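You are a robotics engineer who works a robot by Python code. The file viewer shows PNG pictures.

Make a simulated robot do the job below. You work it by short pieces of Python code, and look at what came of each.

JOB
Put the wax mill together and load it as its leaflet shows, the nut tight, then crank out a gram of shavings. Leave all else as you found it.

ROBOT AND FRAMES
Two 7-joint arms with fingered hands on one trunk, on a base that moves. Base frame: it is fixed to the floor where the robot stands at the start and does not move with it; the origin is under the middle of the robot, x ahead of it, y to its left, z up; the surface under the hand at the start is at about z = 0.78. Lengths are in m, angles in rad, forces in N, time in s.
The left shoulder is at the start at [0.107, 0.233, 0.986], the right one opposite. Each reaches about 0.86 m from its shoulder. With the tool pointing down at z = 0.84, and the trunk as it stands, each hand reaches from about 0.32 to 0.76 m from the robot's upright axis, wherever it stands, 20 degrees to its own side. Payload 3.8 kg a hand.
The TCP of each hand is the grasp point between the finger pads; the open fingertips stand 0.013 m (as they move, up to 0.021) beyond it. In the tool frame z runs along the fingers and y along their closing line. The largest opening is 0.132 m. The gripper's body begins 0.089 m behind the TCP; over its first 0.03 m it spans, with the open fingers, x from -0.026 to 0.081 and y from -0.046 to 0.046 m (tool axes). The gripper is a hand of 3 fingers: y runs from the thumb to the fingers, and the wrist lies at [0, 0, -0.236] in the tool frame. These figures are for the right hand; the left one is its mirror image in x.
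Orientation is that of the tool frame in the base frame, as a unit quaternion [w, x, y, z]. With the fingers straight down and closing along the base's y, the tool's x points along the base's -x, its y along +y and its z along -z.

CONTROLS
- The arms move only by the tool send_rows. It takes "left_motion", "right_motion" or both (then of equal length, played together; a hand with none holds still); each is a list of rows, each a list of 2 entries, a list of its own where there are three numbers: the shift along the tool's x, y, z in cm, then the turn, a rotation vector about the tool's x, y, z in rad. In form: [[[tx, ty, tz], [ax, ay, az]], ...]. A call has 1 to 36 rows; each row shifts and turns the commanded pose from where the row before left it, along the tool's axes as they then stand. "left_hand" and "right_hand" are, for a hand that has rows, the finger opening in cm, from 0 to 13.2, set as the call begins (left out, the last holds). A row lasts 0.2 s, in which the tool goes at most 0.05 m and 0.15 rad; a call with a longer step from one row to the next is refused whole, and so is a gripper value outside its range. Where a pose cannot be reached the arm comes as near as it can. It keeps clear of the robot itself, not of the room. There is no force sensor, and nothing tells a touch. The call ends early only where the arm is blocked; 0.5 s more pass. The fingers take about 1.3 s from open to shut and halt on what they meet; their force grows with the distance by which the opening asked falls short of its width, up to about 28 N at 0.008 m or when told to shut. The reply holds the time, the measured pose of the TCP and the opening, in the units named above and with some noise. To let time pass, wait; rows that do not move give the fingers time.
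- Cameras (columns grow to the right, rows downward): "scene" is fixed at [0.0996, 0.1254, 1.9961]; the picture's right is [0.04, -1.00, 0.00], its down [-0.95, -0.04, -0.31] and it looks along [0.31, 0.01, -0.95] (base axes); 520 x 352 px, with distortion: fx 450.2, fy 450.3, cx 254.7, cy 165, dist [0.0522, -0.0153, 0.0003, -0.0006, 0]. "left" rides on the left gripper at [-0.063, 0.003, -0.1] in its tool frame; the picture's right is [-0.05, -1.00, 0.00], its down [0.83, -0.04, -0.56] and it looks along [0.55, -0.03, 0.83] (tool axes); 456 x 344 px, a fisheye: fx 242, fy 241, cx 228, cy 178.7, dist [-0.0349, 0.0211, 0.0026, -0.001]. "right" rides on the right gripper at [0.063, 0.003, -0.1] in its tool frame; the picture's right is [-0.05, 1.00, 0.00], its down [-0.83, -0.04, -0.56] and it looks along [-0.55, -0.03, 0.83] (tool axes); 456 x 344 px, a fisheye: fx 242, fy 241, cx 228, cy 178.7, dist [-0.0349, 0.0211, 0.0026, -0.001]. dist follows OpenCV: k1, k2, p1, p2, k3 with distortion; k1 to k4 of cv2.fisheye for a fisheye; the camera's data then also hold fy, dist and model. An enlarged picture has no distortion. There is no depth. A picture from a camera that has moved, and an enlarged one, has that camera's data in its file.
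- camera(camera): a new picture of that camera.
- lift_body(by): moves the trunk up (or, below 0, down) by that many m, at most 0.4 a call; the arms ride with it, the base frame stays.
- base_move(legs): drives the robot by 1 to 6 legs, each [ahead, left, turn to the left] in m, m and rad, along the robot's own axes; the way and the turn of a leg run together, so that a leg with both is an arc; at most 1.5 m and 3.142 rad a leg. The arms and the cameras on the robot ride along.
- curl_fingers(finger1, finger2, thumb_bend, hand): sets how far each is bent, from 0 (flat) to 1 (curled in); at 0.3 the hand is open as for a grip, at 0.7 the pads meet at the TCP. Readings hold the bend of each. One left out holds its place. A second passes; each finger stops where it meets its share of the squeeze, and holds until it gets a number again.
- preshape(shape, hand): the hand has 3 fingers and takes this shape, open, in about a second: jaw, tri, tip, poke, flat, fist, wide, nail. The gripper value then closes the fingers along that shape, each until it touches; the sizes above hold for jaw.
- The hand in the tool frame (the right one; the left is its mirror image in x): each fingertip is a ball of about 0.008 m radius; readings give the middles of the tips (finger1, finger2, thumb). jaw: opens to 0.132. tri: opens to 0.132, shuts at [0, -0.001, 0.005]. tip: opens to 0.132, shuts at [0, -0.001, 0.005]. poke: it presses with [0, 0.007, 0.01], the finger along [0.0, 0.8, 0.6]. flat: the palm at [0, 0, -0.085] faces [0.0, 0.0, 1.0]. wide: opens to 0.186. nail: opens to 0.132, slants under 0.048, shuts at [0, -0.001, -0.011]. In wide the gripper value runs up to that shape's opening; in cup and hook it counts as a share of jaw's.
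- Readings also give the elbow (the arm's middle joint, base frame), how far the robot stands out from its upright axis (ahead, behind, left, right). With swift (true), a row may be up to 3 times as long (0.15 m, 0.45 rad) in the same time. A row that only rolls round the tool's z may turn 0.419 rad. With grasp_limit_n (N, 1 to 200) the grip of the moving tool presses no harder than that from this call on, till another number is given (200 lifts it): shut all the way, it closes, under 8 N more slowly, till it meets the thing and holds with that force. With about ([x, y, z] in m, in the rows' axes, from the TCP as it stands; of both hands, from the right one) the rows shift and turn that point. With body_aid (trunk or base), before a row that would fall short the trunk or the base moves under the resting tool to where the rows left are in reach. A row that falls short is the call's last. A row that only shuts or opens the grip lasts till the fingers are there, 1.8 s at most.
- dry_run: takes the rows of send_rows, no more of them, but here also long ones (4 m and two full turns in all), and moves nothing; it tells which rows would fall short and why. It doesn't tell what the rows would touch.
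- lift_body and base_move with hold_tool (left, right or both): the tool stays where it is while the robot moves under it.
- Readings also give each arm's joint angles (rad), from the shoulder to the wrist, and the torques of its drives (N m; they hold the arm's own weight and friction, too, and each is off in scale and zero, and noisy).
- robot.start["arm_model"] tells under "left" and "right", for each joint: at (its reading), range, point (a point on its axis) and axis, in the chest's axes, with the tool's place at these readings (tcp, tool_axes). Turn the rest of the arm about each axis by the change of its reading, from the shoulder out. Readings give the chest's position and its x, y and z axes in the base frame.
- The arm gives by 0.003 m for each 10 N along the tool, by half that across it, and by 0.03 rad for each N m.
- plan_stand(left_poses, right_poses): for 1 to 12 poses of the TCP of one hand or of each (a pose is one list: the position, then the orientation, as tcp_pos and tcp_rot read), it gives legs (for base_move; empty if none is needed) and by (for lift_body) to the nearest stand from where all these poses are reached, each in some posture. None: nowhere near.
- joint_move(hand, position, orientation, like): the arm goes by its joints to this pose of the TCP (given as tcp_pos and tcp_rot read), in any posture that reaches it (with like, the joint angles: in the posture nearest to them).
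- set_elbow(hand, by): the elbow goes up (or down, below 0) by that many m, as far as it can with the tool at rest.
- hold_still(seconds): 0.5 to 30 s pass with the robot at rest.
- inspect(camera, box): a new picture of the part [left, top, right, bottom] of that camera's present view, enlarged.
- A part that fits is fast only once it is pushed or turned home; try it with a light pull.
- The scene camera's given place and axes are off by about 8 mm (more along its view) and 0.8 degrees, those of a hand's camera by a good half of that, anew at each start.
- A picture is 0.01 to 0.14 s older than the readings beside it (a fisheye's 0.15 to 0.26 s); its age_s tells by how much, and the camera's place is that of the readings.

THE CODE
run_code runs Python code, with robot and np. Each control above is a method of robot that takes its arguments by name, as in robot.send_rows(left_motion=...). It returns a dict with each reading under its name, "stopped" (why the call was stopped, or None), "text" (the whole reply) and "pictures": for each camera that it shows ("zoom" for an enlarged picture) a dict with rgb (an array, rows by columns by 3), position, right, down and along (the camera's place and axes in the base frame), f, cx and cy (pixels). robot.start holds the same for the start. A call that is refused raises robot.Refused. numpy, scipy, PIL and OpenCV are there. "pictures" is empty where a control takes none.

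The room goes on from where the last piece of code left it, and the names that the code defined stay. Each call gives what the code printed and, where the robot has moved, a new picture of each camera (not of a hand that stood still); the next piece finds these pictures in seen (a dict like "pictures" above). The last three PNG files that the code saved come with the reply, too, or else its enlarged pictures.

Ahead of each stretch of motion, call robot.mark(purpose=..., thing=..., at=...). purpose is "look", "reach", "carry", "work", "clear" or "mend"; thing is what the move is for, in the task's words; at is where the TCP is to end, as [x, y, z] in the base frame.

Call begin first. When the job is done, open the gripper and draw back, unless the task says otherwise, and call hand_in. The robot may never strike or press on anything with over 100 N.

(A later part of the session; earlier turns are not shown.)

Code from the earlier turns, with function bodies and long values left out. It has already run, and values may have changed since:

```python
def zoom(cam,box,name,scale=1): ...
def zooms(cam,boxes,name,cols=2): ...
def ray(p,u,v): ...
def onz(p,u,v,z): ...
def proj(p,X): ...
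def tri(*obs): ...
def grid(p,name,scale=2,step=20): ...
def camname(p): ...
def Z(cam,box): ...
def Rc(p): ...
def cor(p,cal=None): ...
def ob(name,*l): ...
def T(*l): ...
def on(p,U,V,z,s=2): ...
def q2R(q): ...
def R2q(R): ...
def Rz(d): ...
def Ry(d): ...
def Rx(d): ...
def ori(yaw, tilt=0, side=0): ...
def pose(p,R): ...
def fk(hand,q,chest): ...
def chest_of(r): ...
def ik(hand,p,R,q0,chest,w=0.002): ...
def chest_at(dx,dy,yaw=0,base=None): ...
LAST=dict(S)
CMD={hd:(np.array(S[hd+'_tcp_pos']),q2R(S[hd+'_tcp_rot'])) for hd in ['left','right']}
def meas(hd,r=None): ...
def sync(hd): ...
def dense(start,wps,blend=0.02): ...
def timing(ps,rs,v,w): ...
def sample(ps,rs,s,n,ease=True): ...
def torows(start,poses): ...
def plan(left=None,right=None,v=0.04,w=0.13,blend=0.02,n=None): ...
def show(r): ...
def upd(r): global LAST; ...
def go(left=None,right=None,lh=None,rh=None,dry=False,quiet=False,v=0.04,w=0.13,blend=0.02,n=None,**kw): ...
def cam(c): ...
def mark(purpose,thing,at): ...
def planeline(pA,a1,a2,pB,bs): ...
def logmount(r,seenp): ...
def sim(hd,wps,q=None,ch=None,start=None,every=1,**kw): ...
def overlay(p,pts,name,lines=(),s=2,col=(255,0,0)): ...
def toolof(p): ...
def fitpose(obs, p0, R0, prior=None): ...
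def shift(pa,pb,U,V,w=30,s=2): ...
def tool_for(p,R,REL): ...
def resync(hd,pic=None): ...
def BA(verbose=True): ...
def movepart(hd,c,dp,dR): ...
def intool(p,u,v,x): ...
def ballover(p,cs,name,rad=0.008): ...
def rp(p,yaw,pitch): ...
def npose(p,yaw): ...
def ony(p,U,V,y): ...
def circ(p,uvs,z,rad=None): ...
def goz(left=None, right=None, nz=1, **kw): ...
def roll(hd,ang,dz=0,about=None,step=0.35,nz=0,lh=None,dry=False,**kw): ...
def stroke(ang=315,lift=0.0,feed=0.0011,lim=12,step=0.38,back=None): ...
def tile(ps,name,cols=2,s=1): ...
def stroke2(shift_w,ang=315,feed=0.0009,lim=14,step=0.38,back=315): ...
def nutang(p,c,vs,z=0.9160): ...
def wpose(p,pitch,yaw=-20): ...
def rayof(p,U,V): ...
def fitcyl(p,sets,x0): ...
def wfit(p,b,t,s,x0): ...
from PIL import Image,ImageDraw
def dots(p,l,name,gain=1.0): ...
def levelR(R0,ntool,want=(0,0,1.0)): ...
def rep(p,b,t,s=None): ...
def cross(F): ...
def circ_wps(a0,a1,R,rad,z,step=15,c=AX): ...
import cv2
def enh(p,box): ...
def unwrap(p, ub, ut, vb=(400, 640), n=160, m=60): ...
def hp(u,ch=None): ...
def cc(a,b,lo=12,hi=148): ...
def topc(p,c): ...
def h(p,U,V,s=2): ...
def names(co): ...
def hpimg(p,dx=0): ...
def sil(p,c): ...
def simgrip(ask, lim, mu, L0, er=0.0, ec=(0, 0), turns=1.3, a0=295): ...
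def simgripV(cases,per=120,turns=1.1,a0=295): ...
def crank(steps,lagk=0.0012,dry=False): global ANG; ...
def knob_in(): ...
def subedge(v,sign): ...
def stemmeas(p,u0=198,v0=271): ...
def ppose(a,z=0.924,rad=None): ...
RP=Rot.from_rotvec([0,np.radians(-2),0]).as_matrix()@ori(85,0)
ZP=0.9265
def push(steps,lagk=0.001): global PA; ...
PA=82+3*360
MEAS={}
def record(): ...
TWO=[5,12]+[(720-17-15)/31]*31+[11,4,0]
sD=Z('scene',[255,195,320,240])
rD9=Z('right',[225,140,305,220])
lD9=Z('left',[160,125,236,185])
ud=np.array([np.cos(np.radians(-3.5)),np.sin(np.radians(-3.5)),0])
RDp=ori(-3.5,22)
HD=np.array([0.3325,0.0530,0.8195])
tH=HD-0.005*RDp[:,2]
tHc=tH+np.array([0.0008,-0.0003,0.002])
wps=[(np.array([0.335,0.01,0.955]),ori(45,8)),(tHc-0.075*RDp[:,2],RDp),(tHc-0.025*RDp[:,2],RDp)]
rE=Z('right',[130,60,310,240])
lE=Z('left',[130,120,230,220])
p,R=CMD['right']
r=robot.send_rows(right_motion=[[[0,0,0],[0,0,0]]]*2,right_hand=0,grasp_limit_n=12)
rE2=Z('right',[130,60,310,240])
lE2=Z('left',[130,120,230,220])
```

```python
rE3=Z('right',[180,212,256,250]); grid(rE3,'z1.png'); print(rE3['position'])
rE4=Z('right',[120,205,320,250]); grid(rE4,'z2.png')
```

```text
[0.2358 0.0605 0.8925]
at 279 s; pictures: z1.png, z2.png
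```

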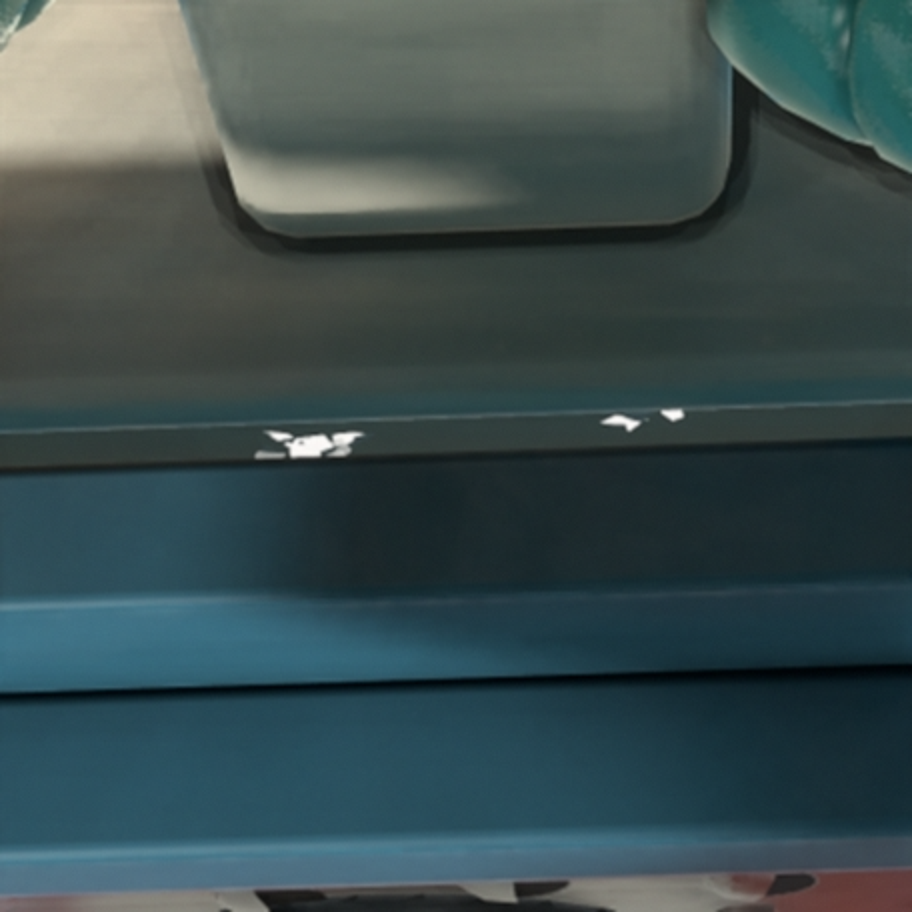

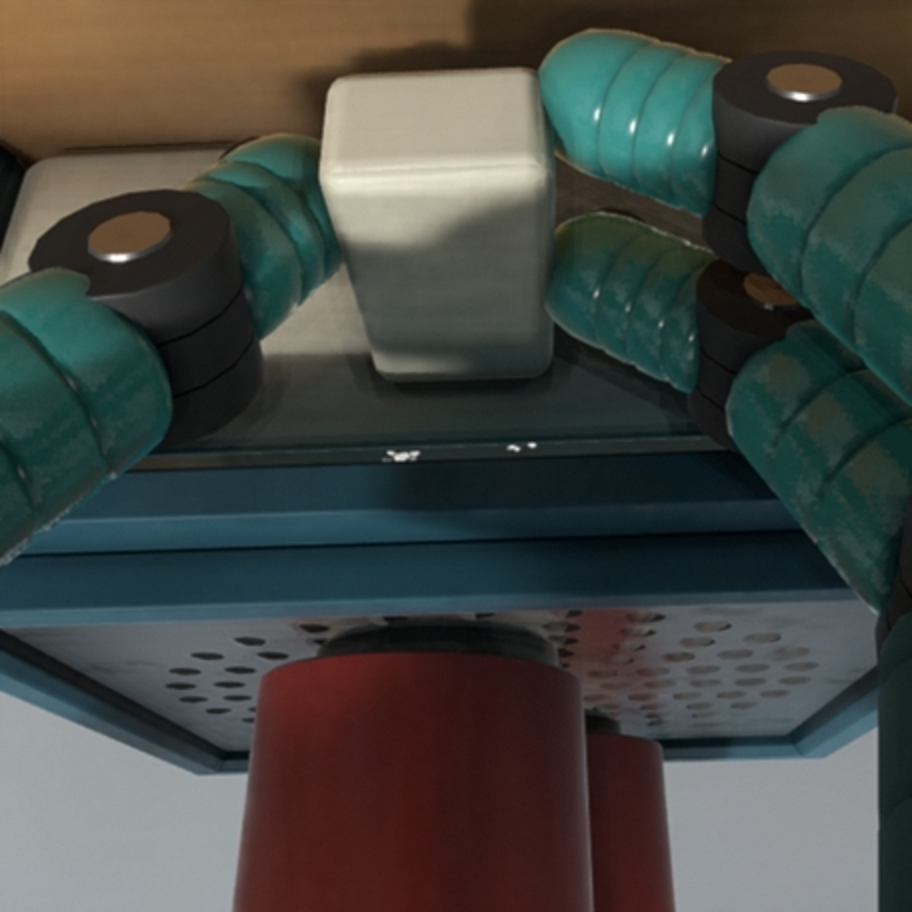

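```python
p,R=CMD['right']; pHome=p.copy()
mark('work','drawer',(tH-0.075*ud).tolist())
r=goz(right=[(p-0.075*ud,R)],nz=2,v=0.014)
rF=Z('right',[120,170,320,290]); grid(rF,'z1.png')
sF=Z('scene',[250,185,326,245]); grid(sF,'z2.png')
lF=Z('left',[130,110,230,210]); grid(lF,'z3.png')
```

```text
left pos [0.3943 0.2515 0.9329] err mm [-0.7  1.5 -2.1] rot err deg [-0.1   0.01 -0.36] grip 0.0458 q [ 1.54  1.72 -1.01  1.92 -0.83  1.24  0.41] elb [0.14 0.54 1.13]
right pos [0.2562 0.0577 0.8212] err mm [-1.2  0.3 -3.4] rot err deg [ 0.18 -0.27  0.15] grip 0.0197 q [ 2.07  0.33 -1.46  2.23  1.23 -1.72  0.83] elb [ 0.35 -0.16  1.09]
t 281.4 stopped None
at 281 s; pictures: scene, right, z1.png, z2.png, z3.png
```

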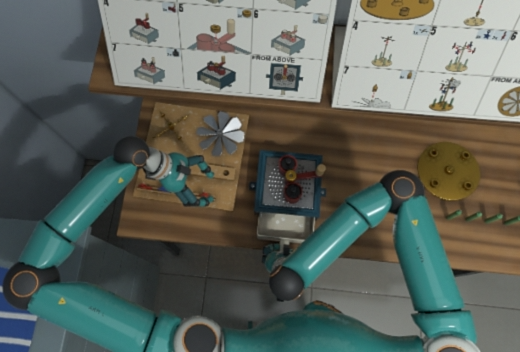

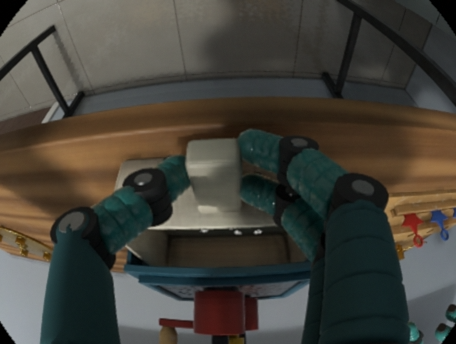

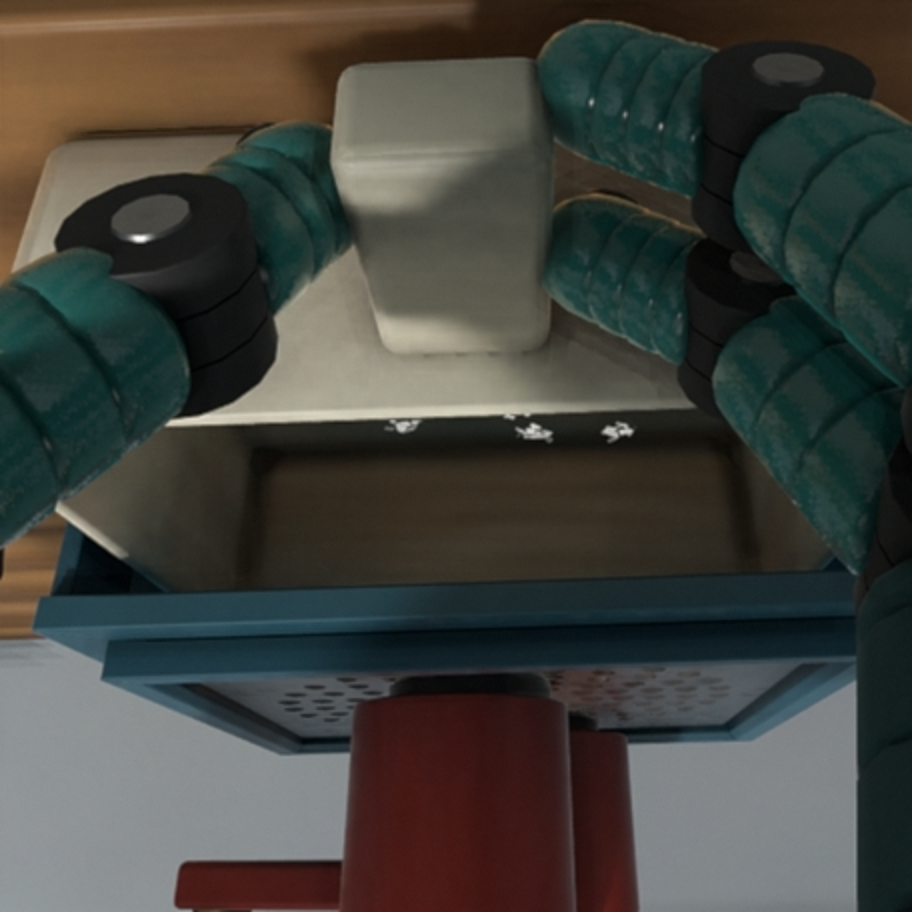

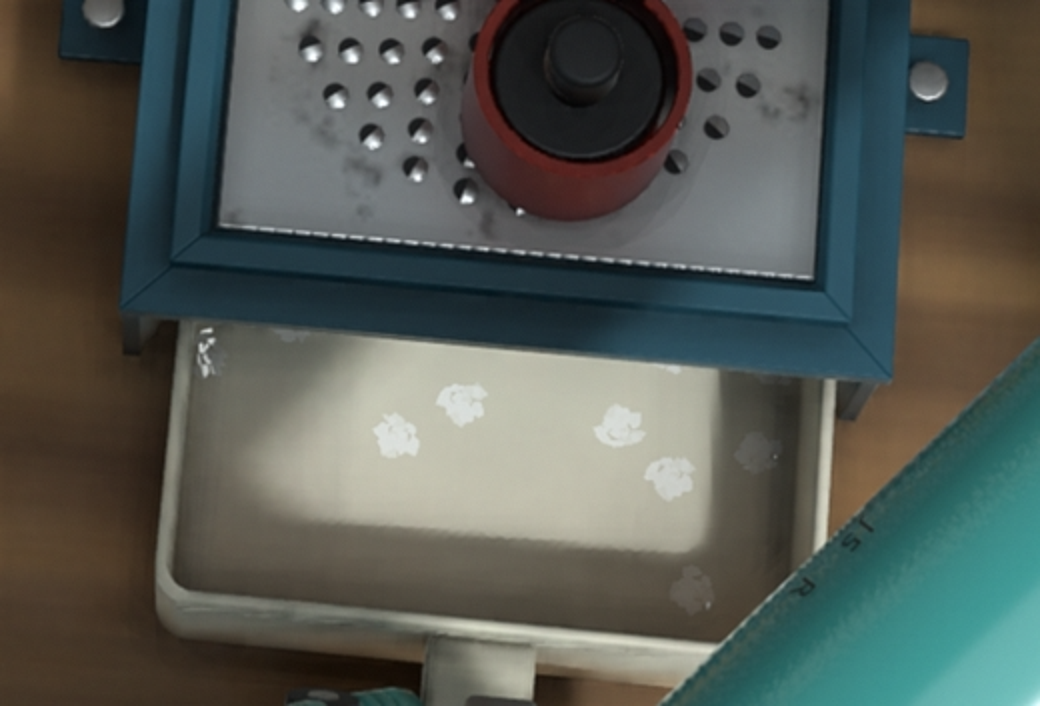

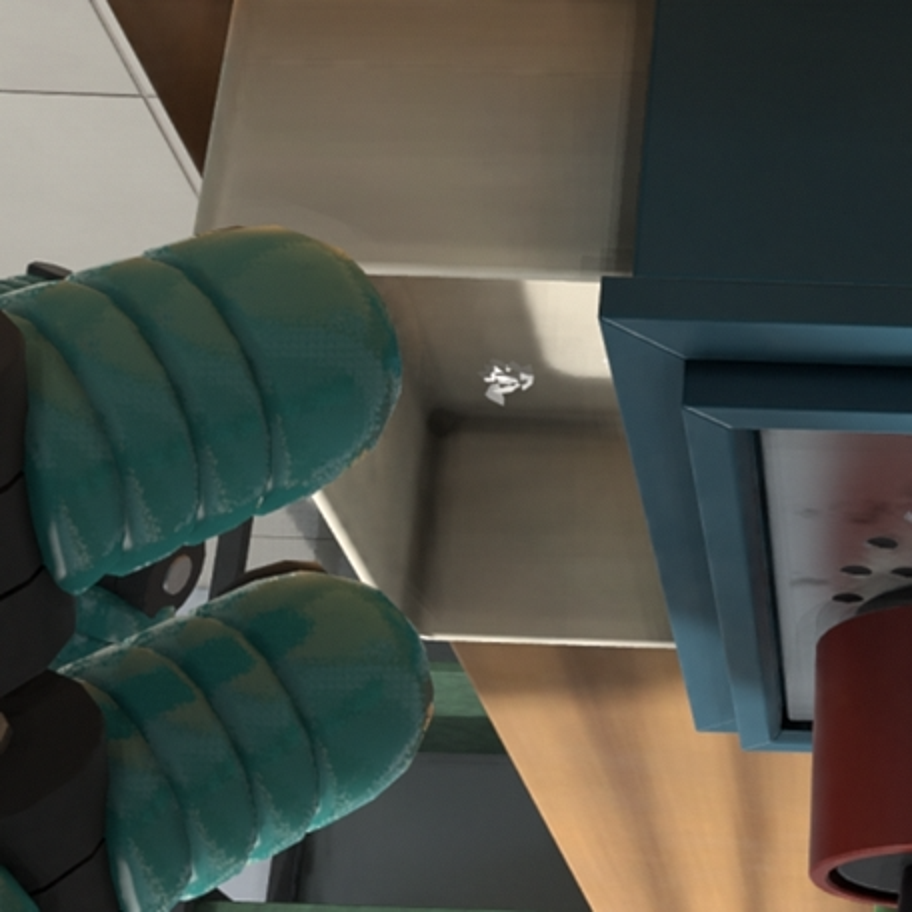

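```python
sG=Z('scene',[255,205,315,240]); im=np.asarray(sG['rgb']).astype(float); Image.fromarray(np.clip((im/255)**0.8*255,0,255).astype(np.uint8)).resize((1040,704),Image.LANCZOS).save('z1.png')
rG_=Z('right',[195,215,271,250]); grid(rG_,'z2.png')
# stem of the near weight in the two scene pictures
def reg(pa,pb,U,V,w=34):
    a=np.asarray(pa['rgb']).astype(np.float32).mean(2); b=np.asarray(pb['rgb']).astype(np.float32).mean(2)
    x,y=U//2,V//2; A_=a[y-w:y+w,x-w:x+w].copy(); B_=b[y-w:y+w,x-w:x+w].copy()
    M=np.eye(2,3,dtype=np.float32); _,M=cv2.findTransformECC(A_,B_,M,cv2.MOTION_TRANSLATION,(3,100,1e-6),None,3); return M[:,2].round(2)
print('stem',reg(MEAS[3.55]['s'],MEAS[5.55]['s'],548,470,20),'housing',reg(MEAS[3.55]['s'],MEAS[5.55]['s'],230,640,30))
print(on(MEAS[5.55]['s'],548,462,0.92),on(MEAS[5.55]['s'],550,462,0.92))
print('left stem',reg(MEAS[3.55]['l'],MEAS[5.55]['l'],404,520,30),'left bg',reg(MEAS[3.55]['l'],MEAS[5.55]['l'],100,540,35))
```

```text
stem [-1.73  0.1 ] housing [-0.02 -0.02]
[0.3981 0.0394 0.92  ] [0.3982 0.0389 0.92  ]
left stem [-0.15  0.11] left bg [-0.12  0.23]
at 281 s; pictures: z1.png, z2.png
```

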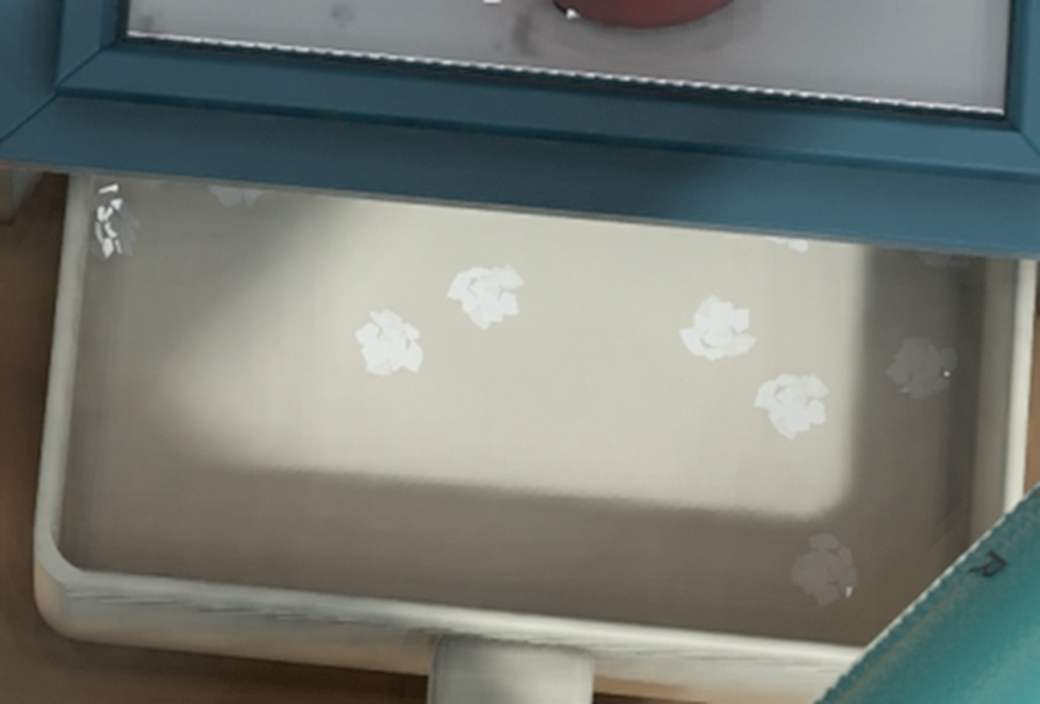

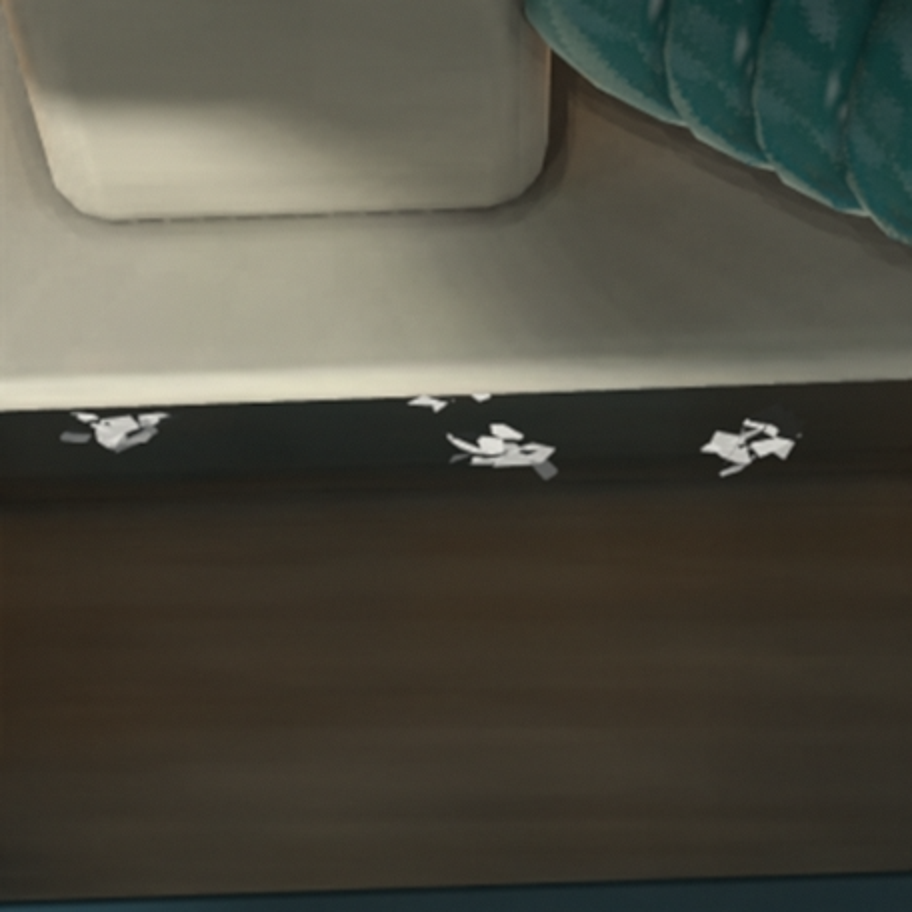

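```python
p,R=CMD['right']
mark('work','drawer',tH.tolist())
r=goz(right=[(pHome-0.008*ud,R),(pHome+0.002*ud,R)],nz=2,v=0.012,blend=0.002)
print(LAST['right_joint torques'])
rH3=Z('right',[130,60,310,240]); grid(rH3,'z1.png')
lH3=Z('left',[130,120,230,220]); grid(lH3,'z2.png'); print(toolof(rH3)[0],toolof(rE2)[0])
```

```text
left pos [0.3941 0.2516 0.933 ] err mm [-0.9  1.6 -2. ] rot err deg [-0.1   0.01 -0.36] grip 0.0458 q [ 1.54  1.72 -1.01  1.92 -0.83  1.24  0.41] elb [0.15 0.54 1.14]
right pos [0.3321 0.0522 0.8235] err mm [-2.1 -0.5 -1.1] rot err deg [ 0.16 -0.04  0.26] grip 0.0196 q [ 2.05  0.47 -1.48  2.1   1.2  -1.61  0.58] elb [ 0.36 -0.21  1.09]
t 283.6 stopped None
[13.46, 4.14, 6.36, -2.0, -1.32, -0.85, -0.06]
[0.3311 0.0513 0.8251] [0.3309 0.0516 0.8232]
at 284 s; pictures: scene, right, z1.png, z2.png
```

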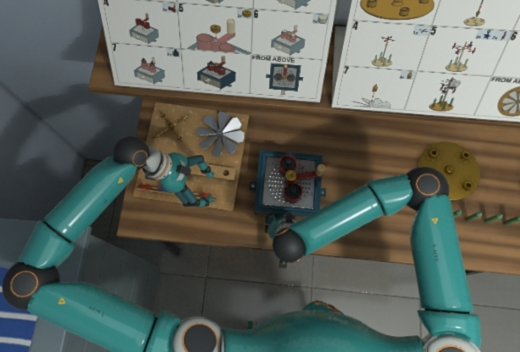

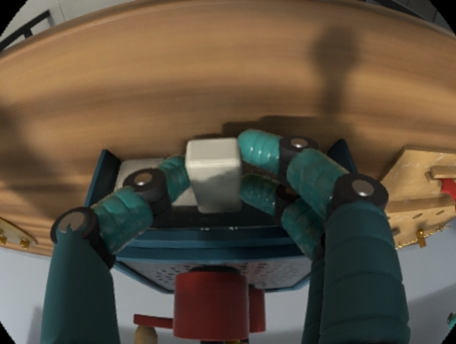

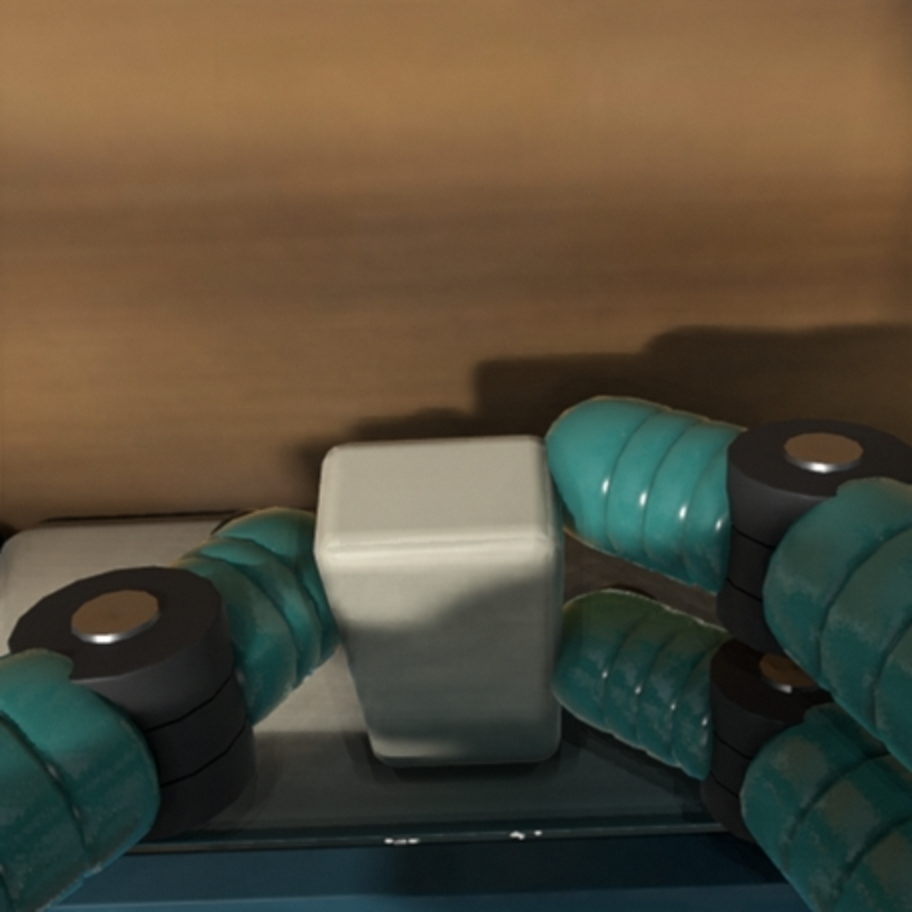

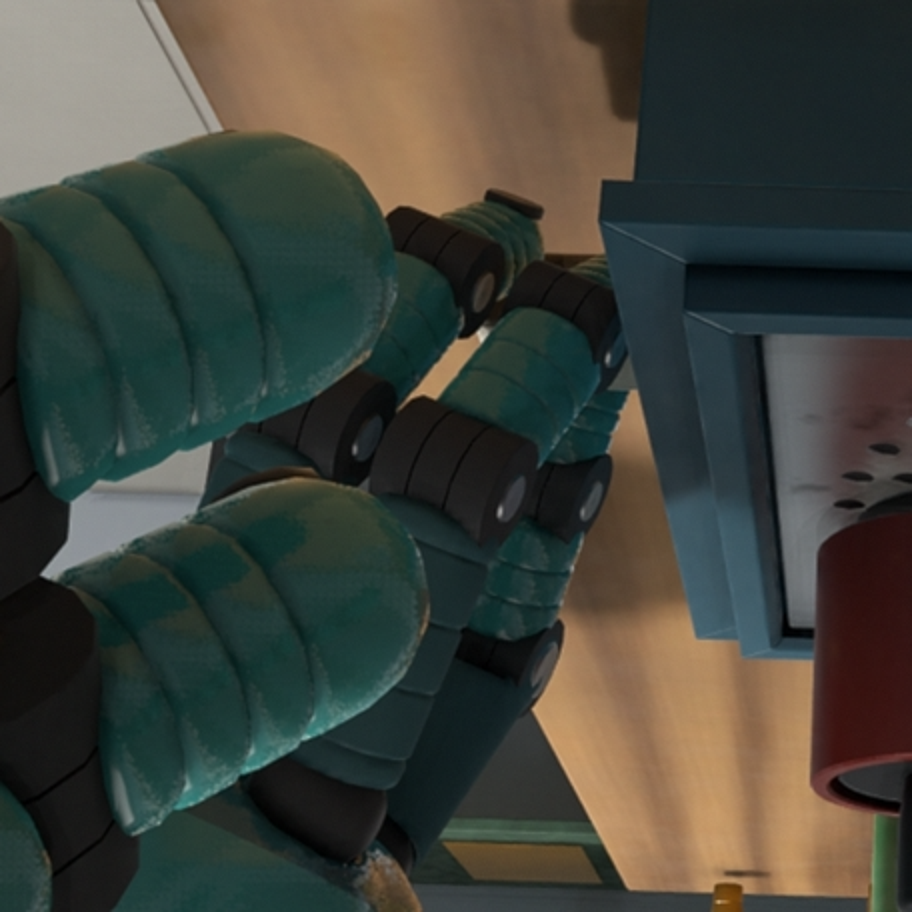

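```python
p,R=CMD['right']
mark('clear','drawer',(tH-0.06*R[:,2]).tolist())
r=robot.send_rows(right_motion=[[[0,0,0],[0,0,0]]],right_hand=3.4,grasp_limit_n=200); upd(r)
PA=PA-5
mark('reach','crank knob',ppose(PA,ZP)[0].tolist())
wps=[(p-0.06*R[:,2],R),(np.array([0.325,0.015,0.96]),ori(45,6)),(ppose(PA,0.96)[0],RP),(ppose(PA,ZP)[0],RP)]
r=goz(right=wps,rh=12.0,nz=1,w=0.14,blend=0.012)
lQ=Z('left',[170,130,300,260]); grid(lQ,'z1.png')
sQ=Z('scene',[255,195,320,240]); grid(sQ,'z2.png'); print('handle shift px',reg(sD,sQ,495,490,30))
```

```text
left pos [0.3943 0.2515 0.933 ] err mm [-0.7  1.5 -2. ] rot err deg [-0.1   0.01 -0.36] grip 0.0458 q [ 1.54  1.72 -1.01  1.92 -0.83  1.24  0.41] elb [0.15 0.53 1.14]
right pos [ 0.3578 -0.0272  0.9291] err mm [-0.4  0.3 -1. ] rot err deg [ 0.22 -0.44  0.06] grip 0.1198 q [ 2.01  0.82 -1.13  2.01  1.7  -1.7  -1.4 ] elb [ 0.35 -0.32  1.12]
t 288.2 stopped None
handle shift px [1.29 0.25]
at 288 s; pictures: scene, right, z1.png, z2.png
```

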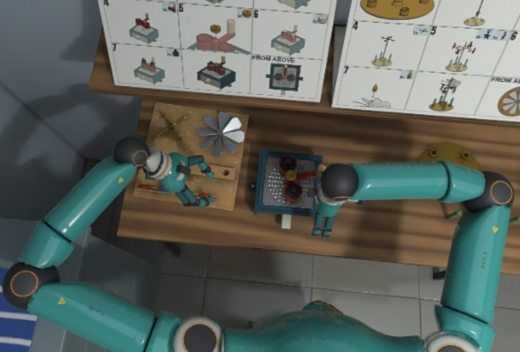

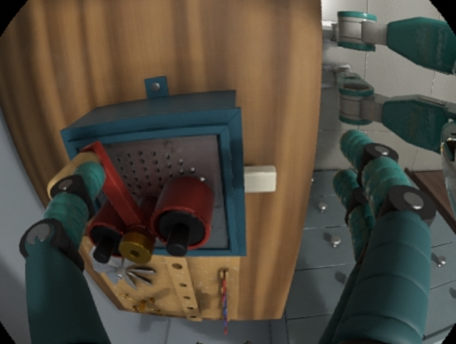

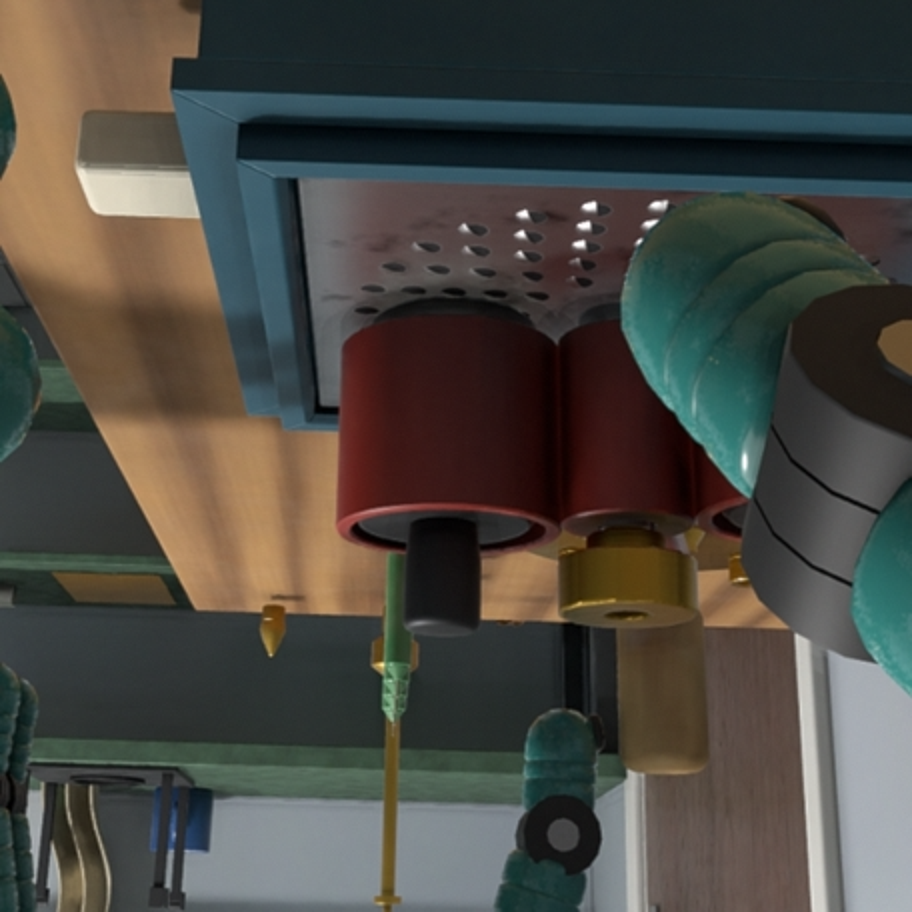

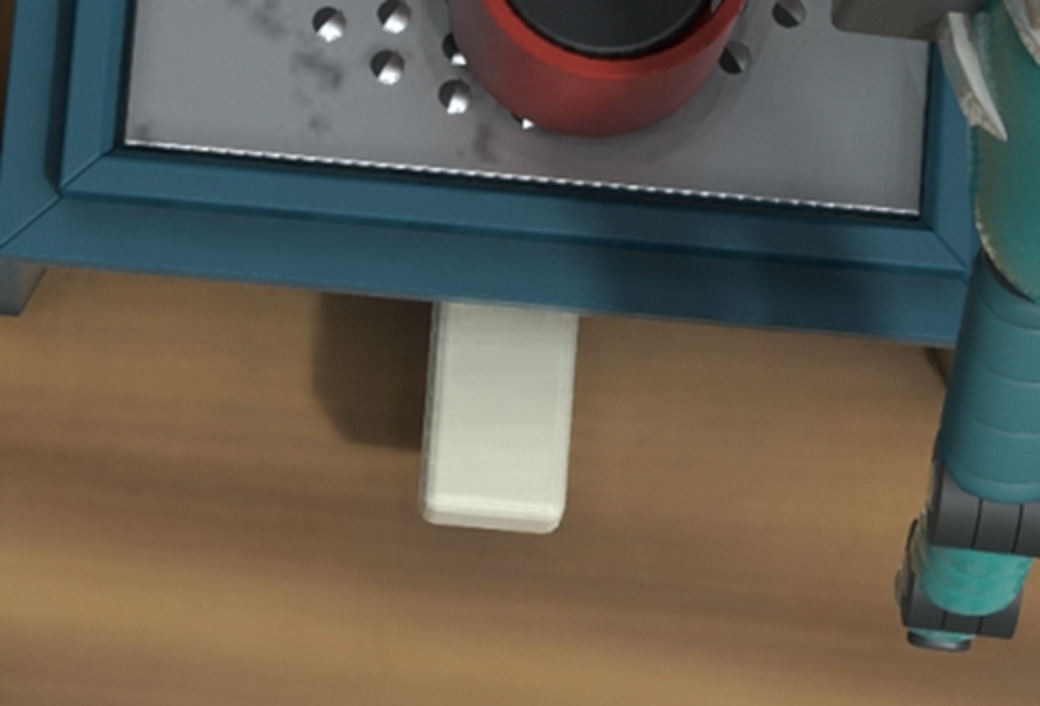

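```python
mark('work','crank',ppose(270,ZP)[0].tolist())
def check(n):
    a,b=MEAS[5.55],MEAS[n]
    try:
        o=dict(nut=reg(a['s'],b['s'],523,333,24),plate=reg(a['s'],b['s'],365,420,30),cup=reg(a['s'],b['s'],545,480,44),nutL=reg(a['l'],b['l'],730,480,50))
    except Exception as e: print('reg failed',e); return False
    print(o); return all(np.abs(v).max()<9 for v in o.values())
first=[5,12]+[(725-17-15)/31]*31+[11,4,0]
for k in range(2):
    r=push(first if k==0 else TWO,lagk=0.0014); n=record()
    if r['stopped'] or not check(n): break
grid(MEAS[n]['l'],'z1.png'); grid(MEAS[n]['s'],'z2.png')
```

```text
t 295.6 stopped None thumb angle 270.0 turns 7.55 err mm [-1.3  0.7 -1.3] [-0.0003, -0.0697, 0.0033] [13.94, 3.4, 6.67, -0.81, -0.24, -0.06, -0.03]
7.55 (np.float64(168.93), np.float64(235.12), np.float64(66.19), 'top', np.float64(283.11), 'bg', np.float64(259.85))
{'nut': array([-0.02,  0.03], dtype=float32), 'plate': array([-0.  ,  0.03], dtype=float32), 'cup': array([0.56, 0.12], dtype=float32), 'nutL': array([0.68, 2.62], dtype=float32)}
t 303.3 stopped None thumb angle 270.0 turns 9.55 err mm [-3.  -1.4 -2.6] [-0.0003, -0.0697, 0.0033] [13.85, 3.32, 6.77, -0.97, -0.23, -0.05, 0.01]
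9.55 (np.float64(168.16), np.float64(235.52), np.float64(67.36), 'top', np.float64(281.14), 'bg', np.float64(259.6))
{'nut': array([-0.08,  0.07], dtype=float32), 'plate': array([-0.06,  0.08], dtype=float32), 'cup': array([-0.97,  0.  ], dtype=float32), 'nutL': array([0.15, 2.12], dtype=float32)}
at 303 s; pictures: scene, right, z1.png, z2.png
```

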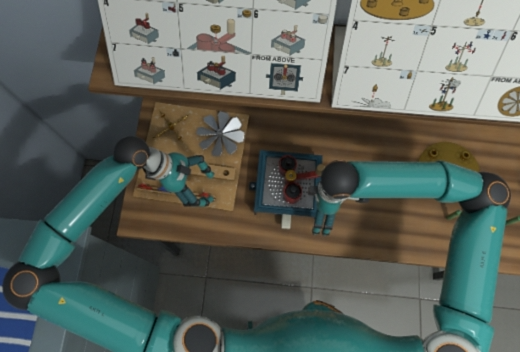

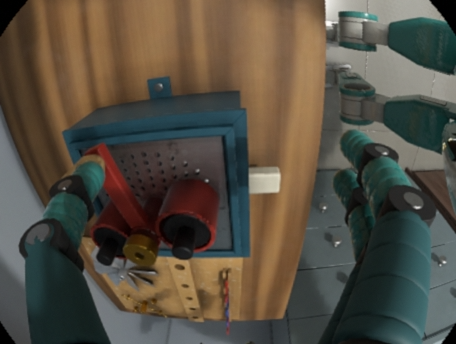

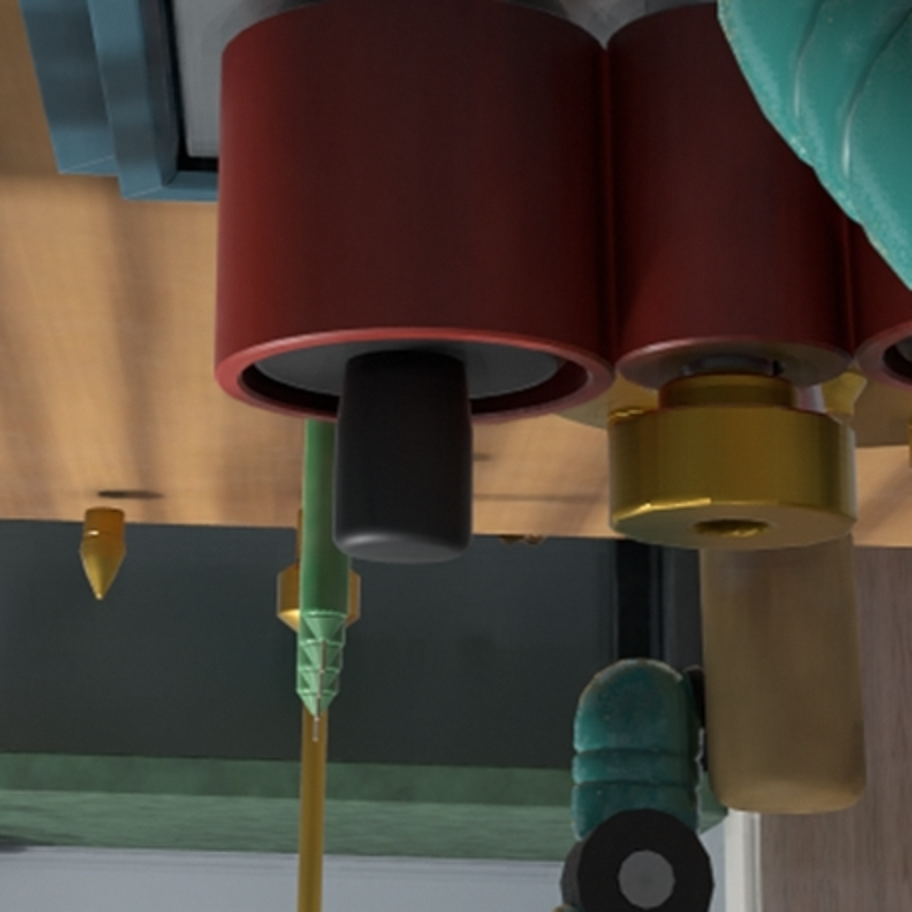

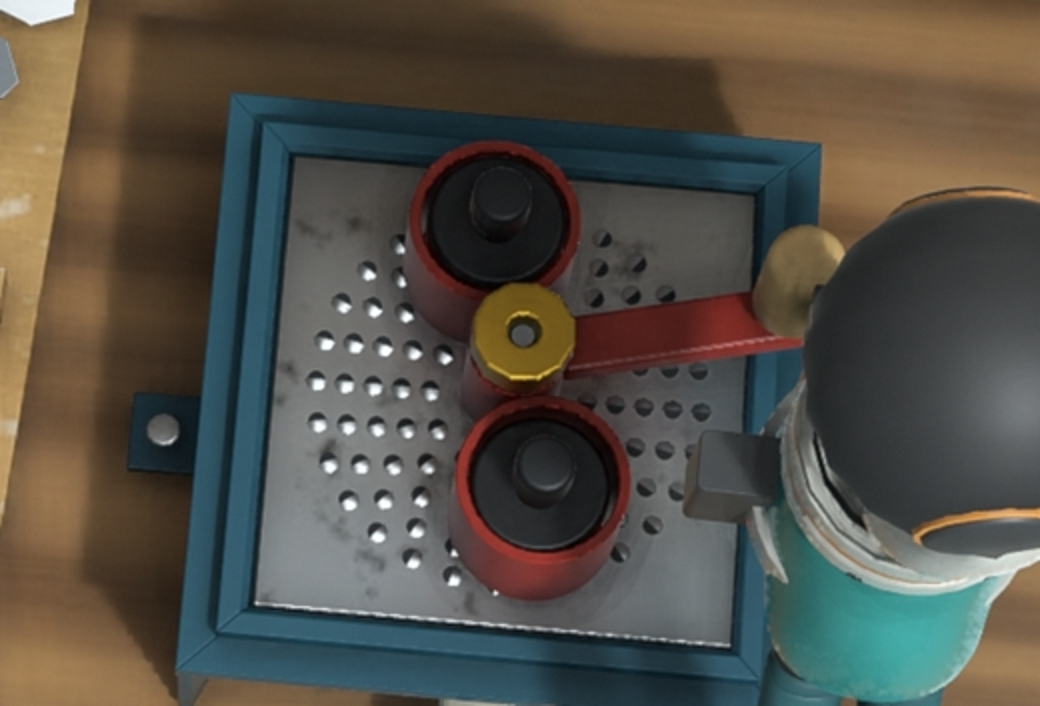

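```python
for k in range(3):
    r=push(TWO,lagk=0.0014); n=record()
    if r['stopped'] or not check(n): break
print('housing L',reg(MEAS[5.55]['l'],MEAS[n]['l'],130,160,35))
grid(MEAS[n]['l'],'z1.png'); grid(MEAS[n]['s'],'z2.png')
```

```text
t 310.8 stopped None thumb angle 270.0 turns 11.55 err mm [-1.9 -0.  -1.8] [-0.0003, -0.0697, 0.0033] [13.85, 3.4, 6.75, -0.85, -0.22, -0.01, 0.01]
11.55 (np.float64(167.62), np.float64(234.69), np.float64(67.07), 'top', np.float64(282.9), 'bg', np.float64(260.06))
{'nut': array([-0.07,  0.08], dtype=float32), 'plate': array([-0.04,  0.08], dtype=float32), 'cup': array([ 0.07, -0.11], dtype=float32), 'nutL': array([-0.38,  3.8 ], dtype=float32)}
t 318.4 stopped None thumb angle 270.0 turns 13.55 err mm [-1.4  0.2 -1.4] [-0.0003, -0.0697, 0.0033] [13.86, 2.55, 6.53, -0.94, -0.24, 0.07, 0.0]
13.55 (np.float64(168.43), np.float64(234.89), np.float64(66.45), 'top', np.float64(280.4), 'bg', np.float64(259.23))
{'nut': array([-0.09,  0.09], dtype=float32), 'plate': array([-0.05,  0.08], dtype=float32), 'cup': array([ 0.25, -0.06], dtype=float32), 'nutL': array([ 0.01, -0.38], dtype=float32)}
t 325.9 stopped None thumb angle 270.0 turns 15.55 err mm [-1.5 -0.5 -0.1] [-0.0003, -0.0697, 0.0033] [13.78, 2.55, 6.41, -1.01, -0.27, 0.05, 0.0]
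15.55 (np.float64(167.97), np.float64(234.62), np.float64(66.65), 'top', np.float64(278.82), 'bg', np.float64(259.03))
{'nut': array([-0.09,  0.1 ], dtype=float32), 'plate': array([-0.09,  0.12], dtype=float32), 'cup': array([-0.62,  0.01], dtype=float32), 'nutL': array([-0.54, -1.35], dtype=float32)}
housing L [-0.21 -0.97]
at 326 s; pictures: scene, z1.png, z2.png
```

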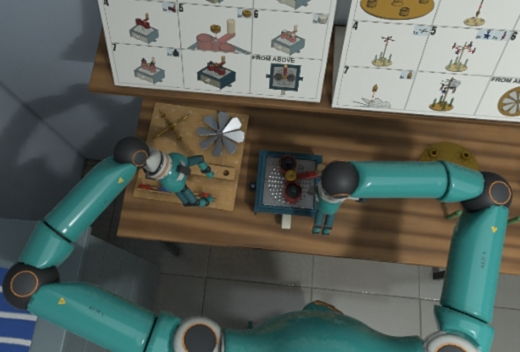

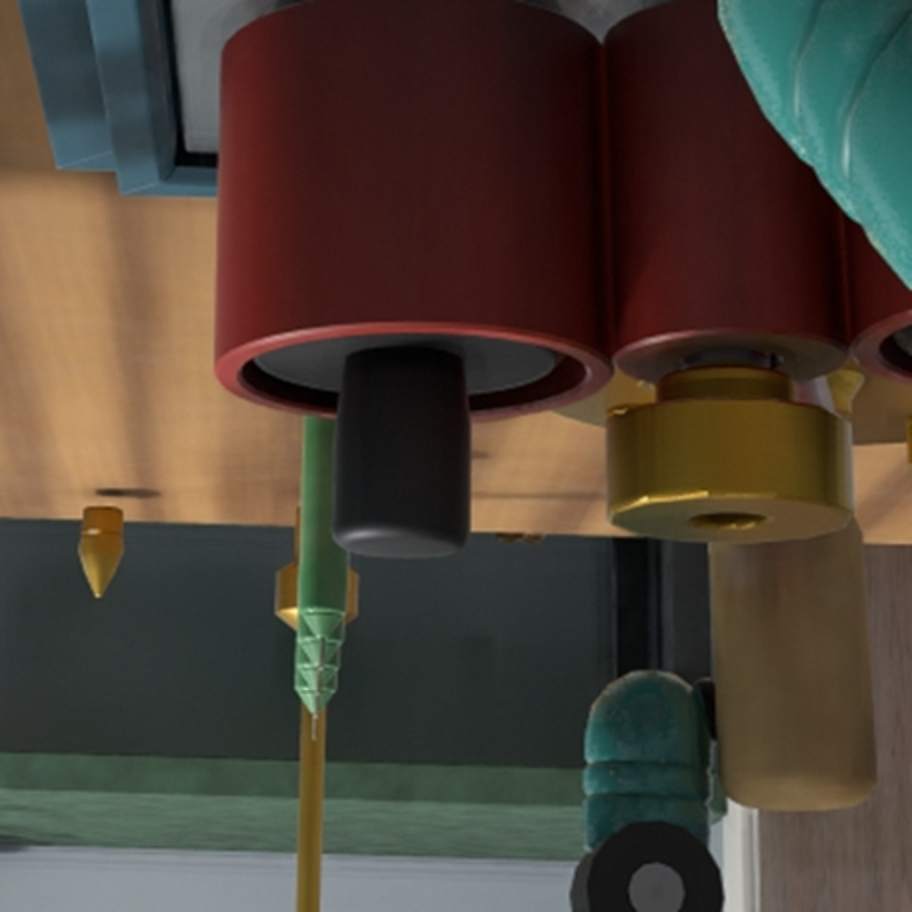

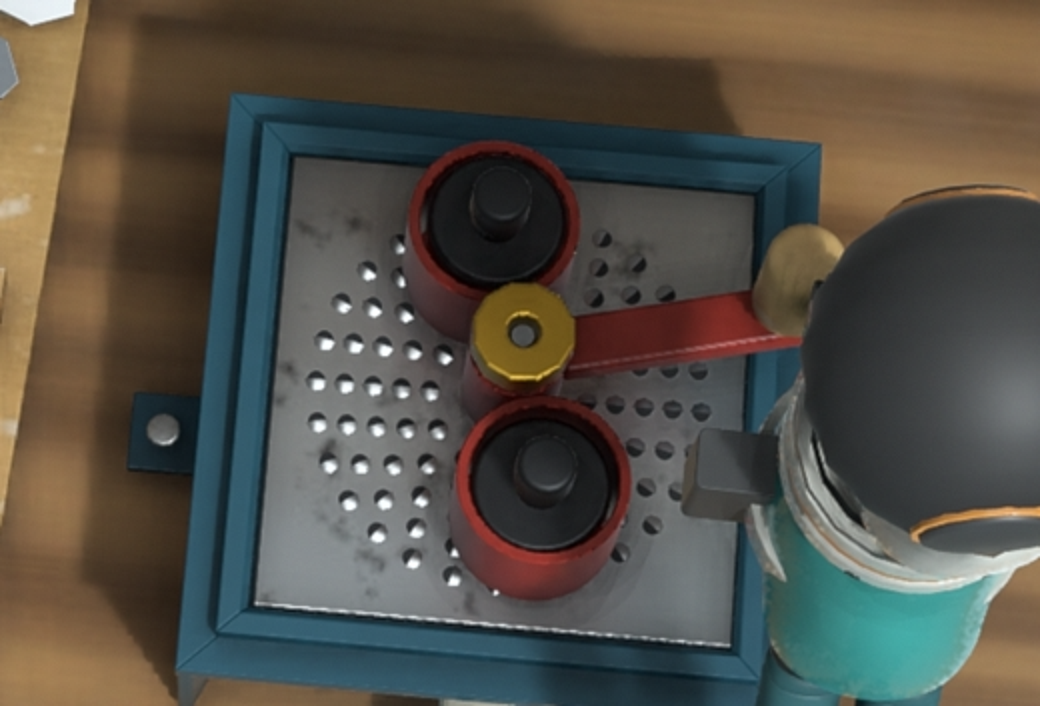

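```python
r=push(TWO,lagk=0.0014); n=record(); print(check(n))
p,R=CMD['right']
end=np.array([0.31,-0.15,1.0])
mark('clear','crank knob',end.tolist())
wps=[(p+np.array([-0.006,0,0.012]),R),(p+np.array([-0.012,-0.008,0.05]),R),(end,R)]
r=goz(right=wps,nz=2,blend=0.012)
sZ=Z('scene',[243,140,338,235]); grid(sZ,'z1.png')
lZ=Z('left',[170,130,300,260]); grid(lZ,'z2.png')
rZf=Z('right',[60,130,300,344]); grid(rZf,'z3.png')
```

```text
t 333.2 stopped None thumb angle 270.0 turns 17.55 err mm [-0.8  0.6 -2. ] [0.0004, -0.0697, 0.0049] [13.21, 3.26, 6.36, -0.93, -0.29, -0.04, 0.02]
17.55 (np.float64(166.57), np.float64(233.63), np.float64(67.07), 'top', np.float64(277.83), 'bg', np.float64(258.79))
{'nut': array([-0.11,  0.1 ], dtype=float32), 'plate': array([-0.07,  0.12], dtype=float32), 'cup': array([ 0.19, -0.03], dtype=float32), 'nutL': array([-1.47, -2.27], dtype=float32)}
True
left pos [0.3944 0.2517 0.9326] err mm [-0.6  1.7 -2.4] rot err deg [-0.1   0.06 -0.2 ] grip 0.0458 q [ 1.53  1.72 -1.01  1.92 -0.83  1.23  0.41] elb [0.15 0.53 1.14]
right pos [ 0.3102 -0.1497  0.9976] err mm [ 0.2  0.3 -2.4] rot err deg [ 0.31 -0.2   0.14] grip 0.1202 q [ 2.05  1.26 -0.97  2.28  1.99 -1.75 -1.5 ] elb [ 0.27 -0.44  1.17]
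t 335.0 stopped None
at 335 s; pictures: scene, right, z1.png, z2.png, z3.png
```

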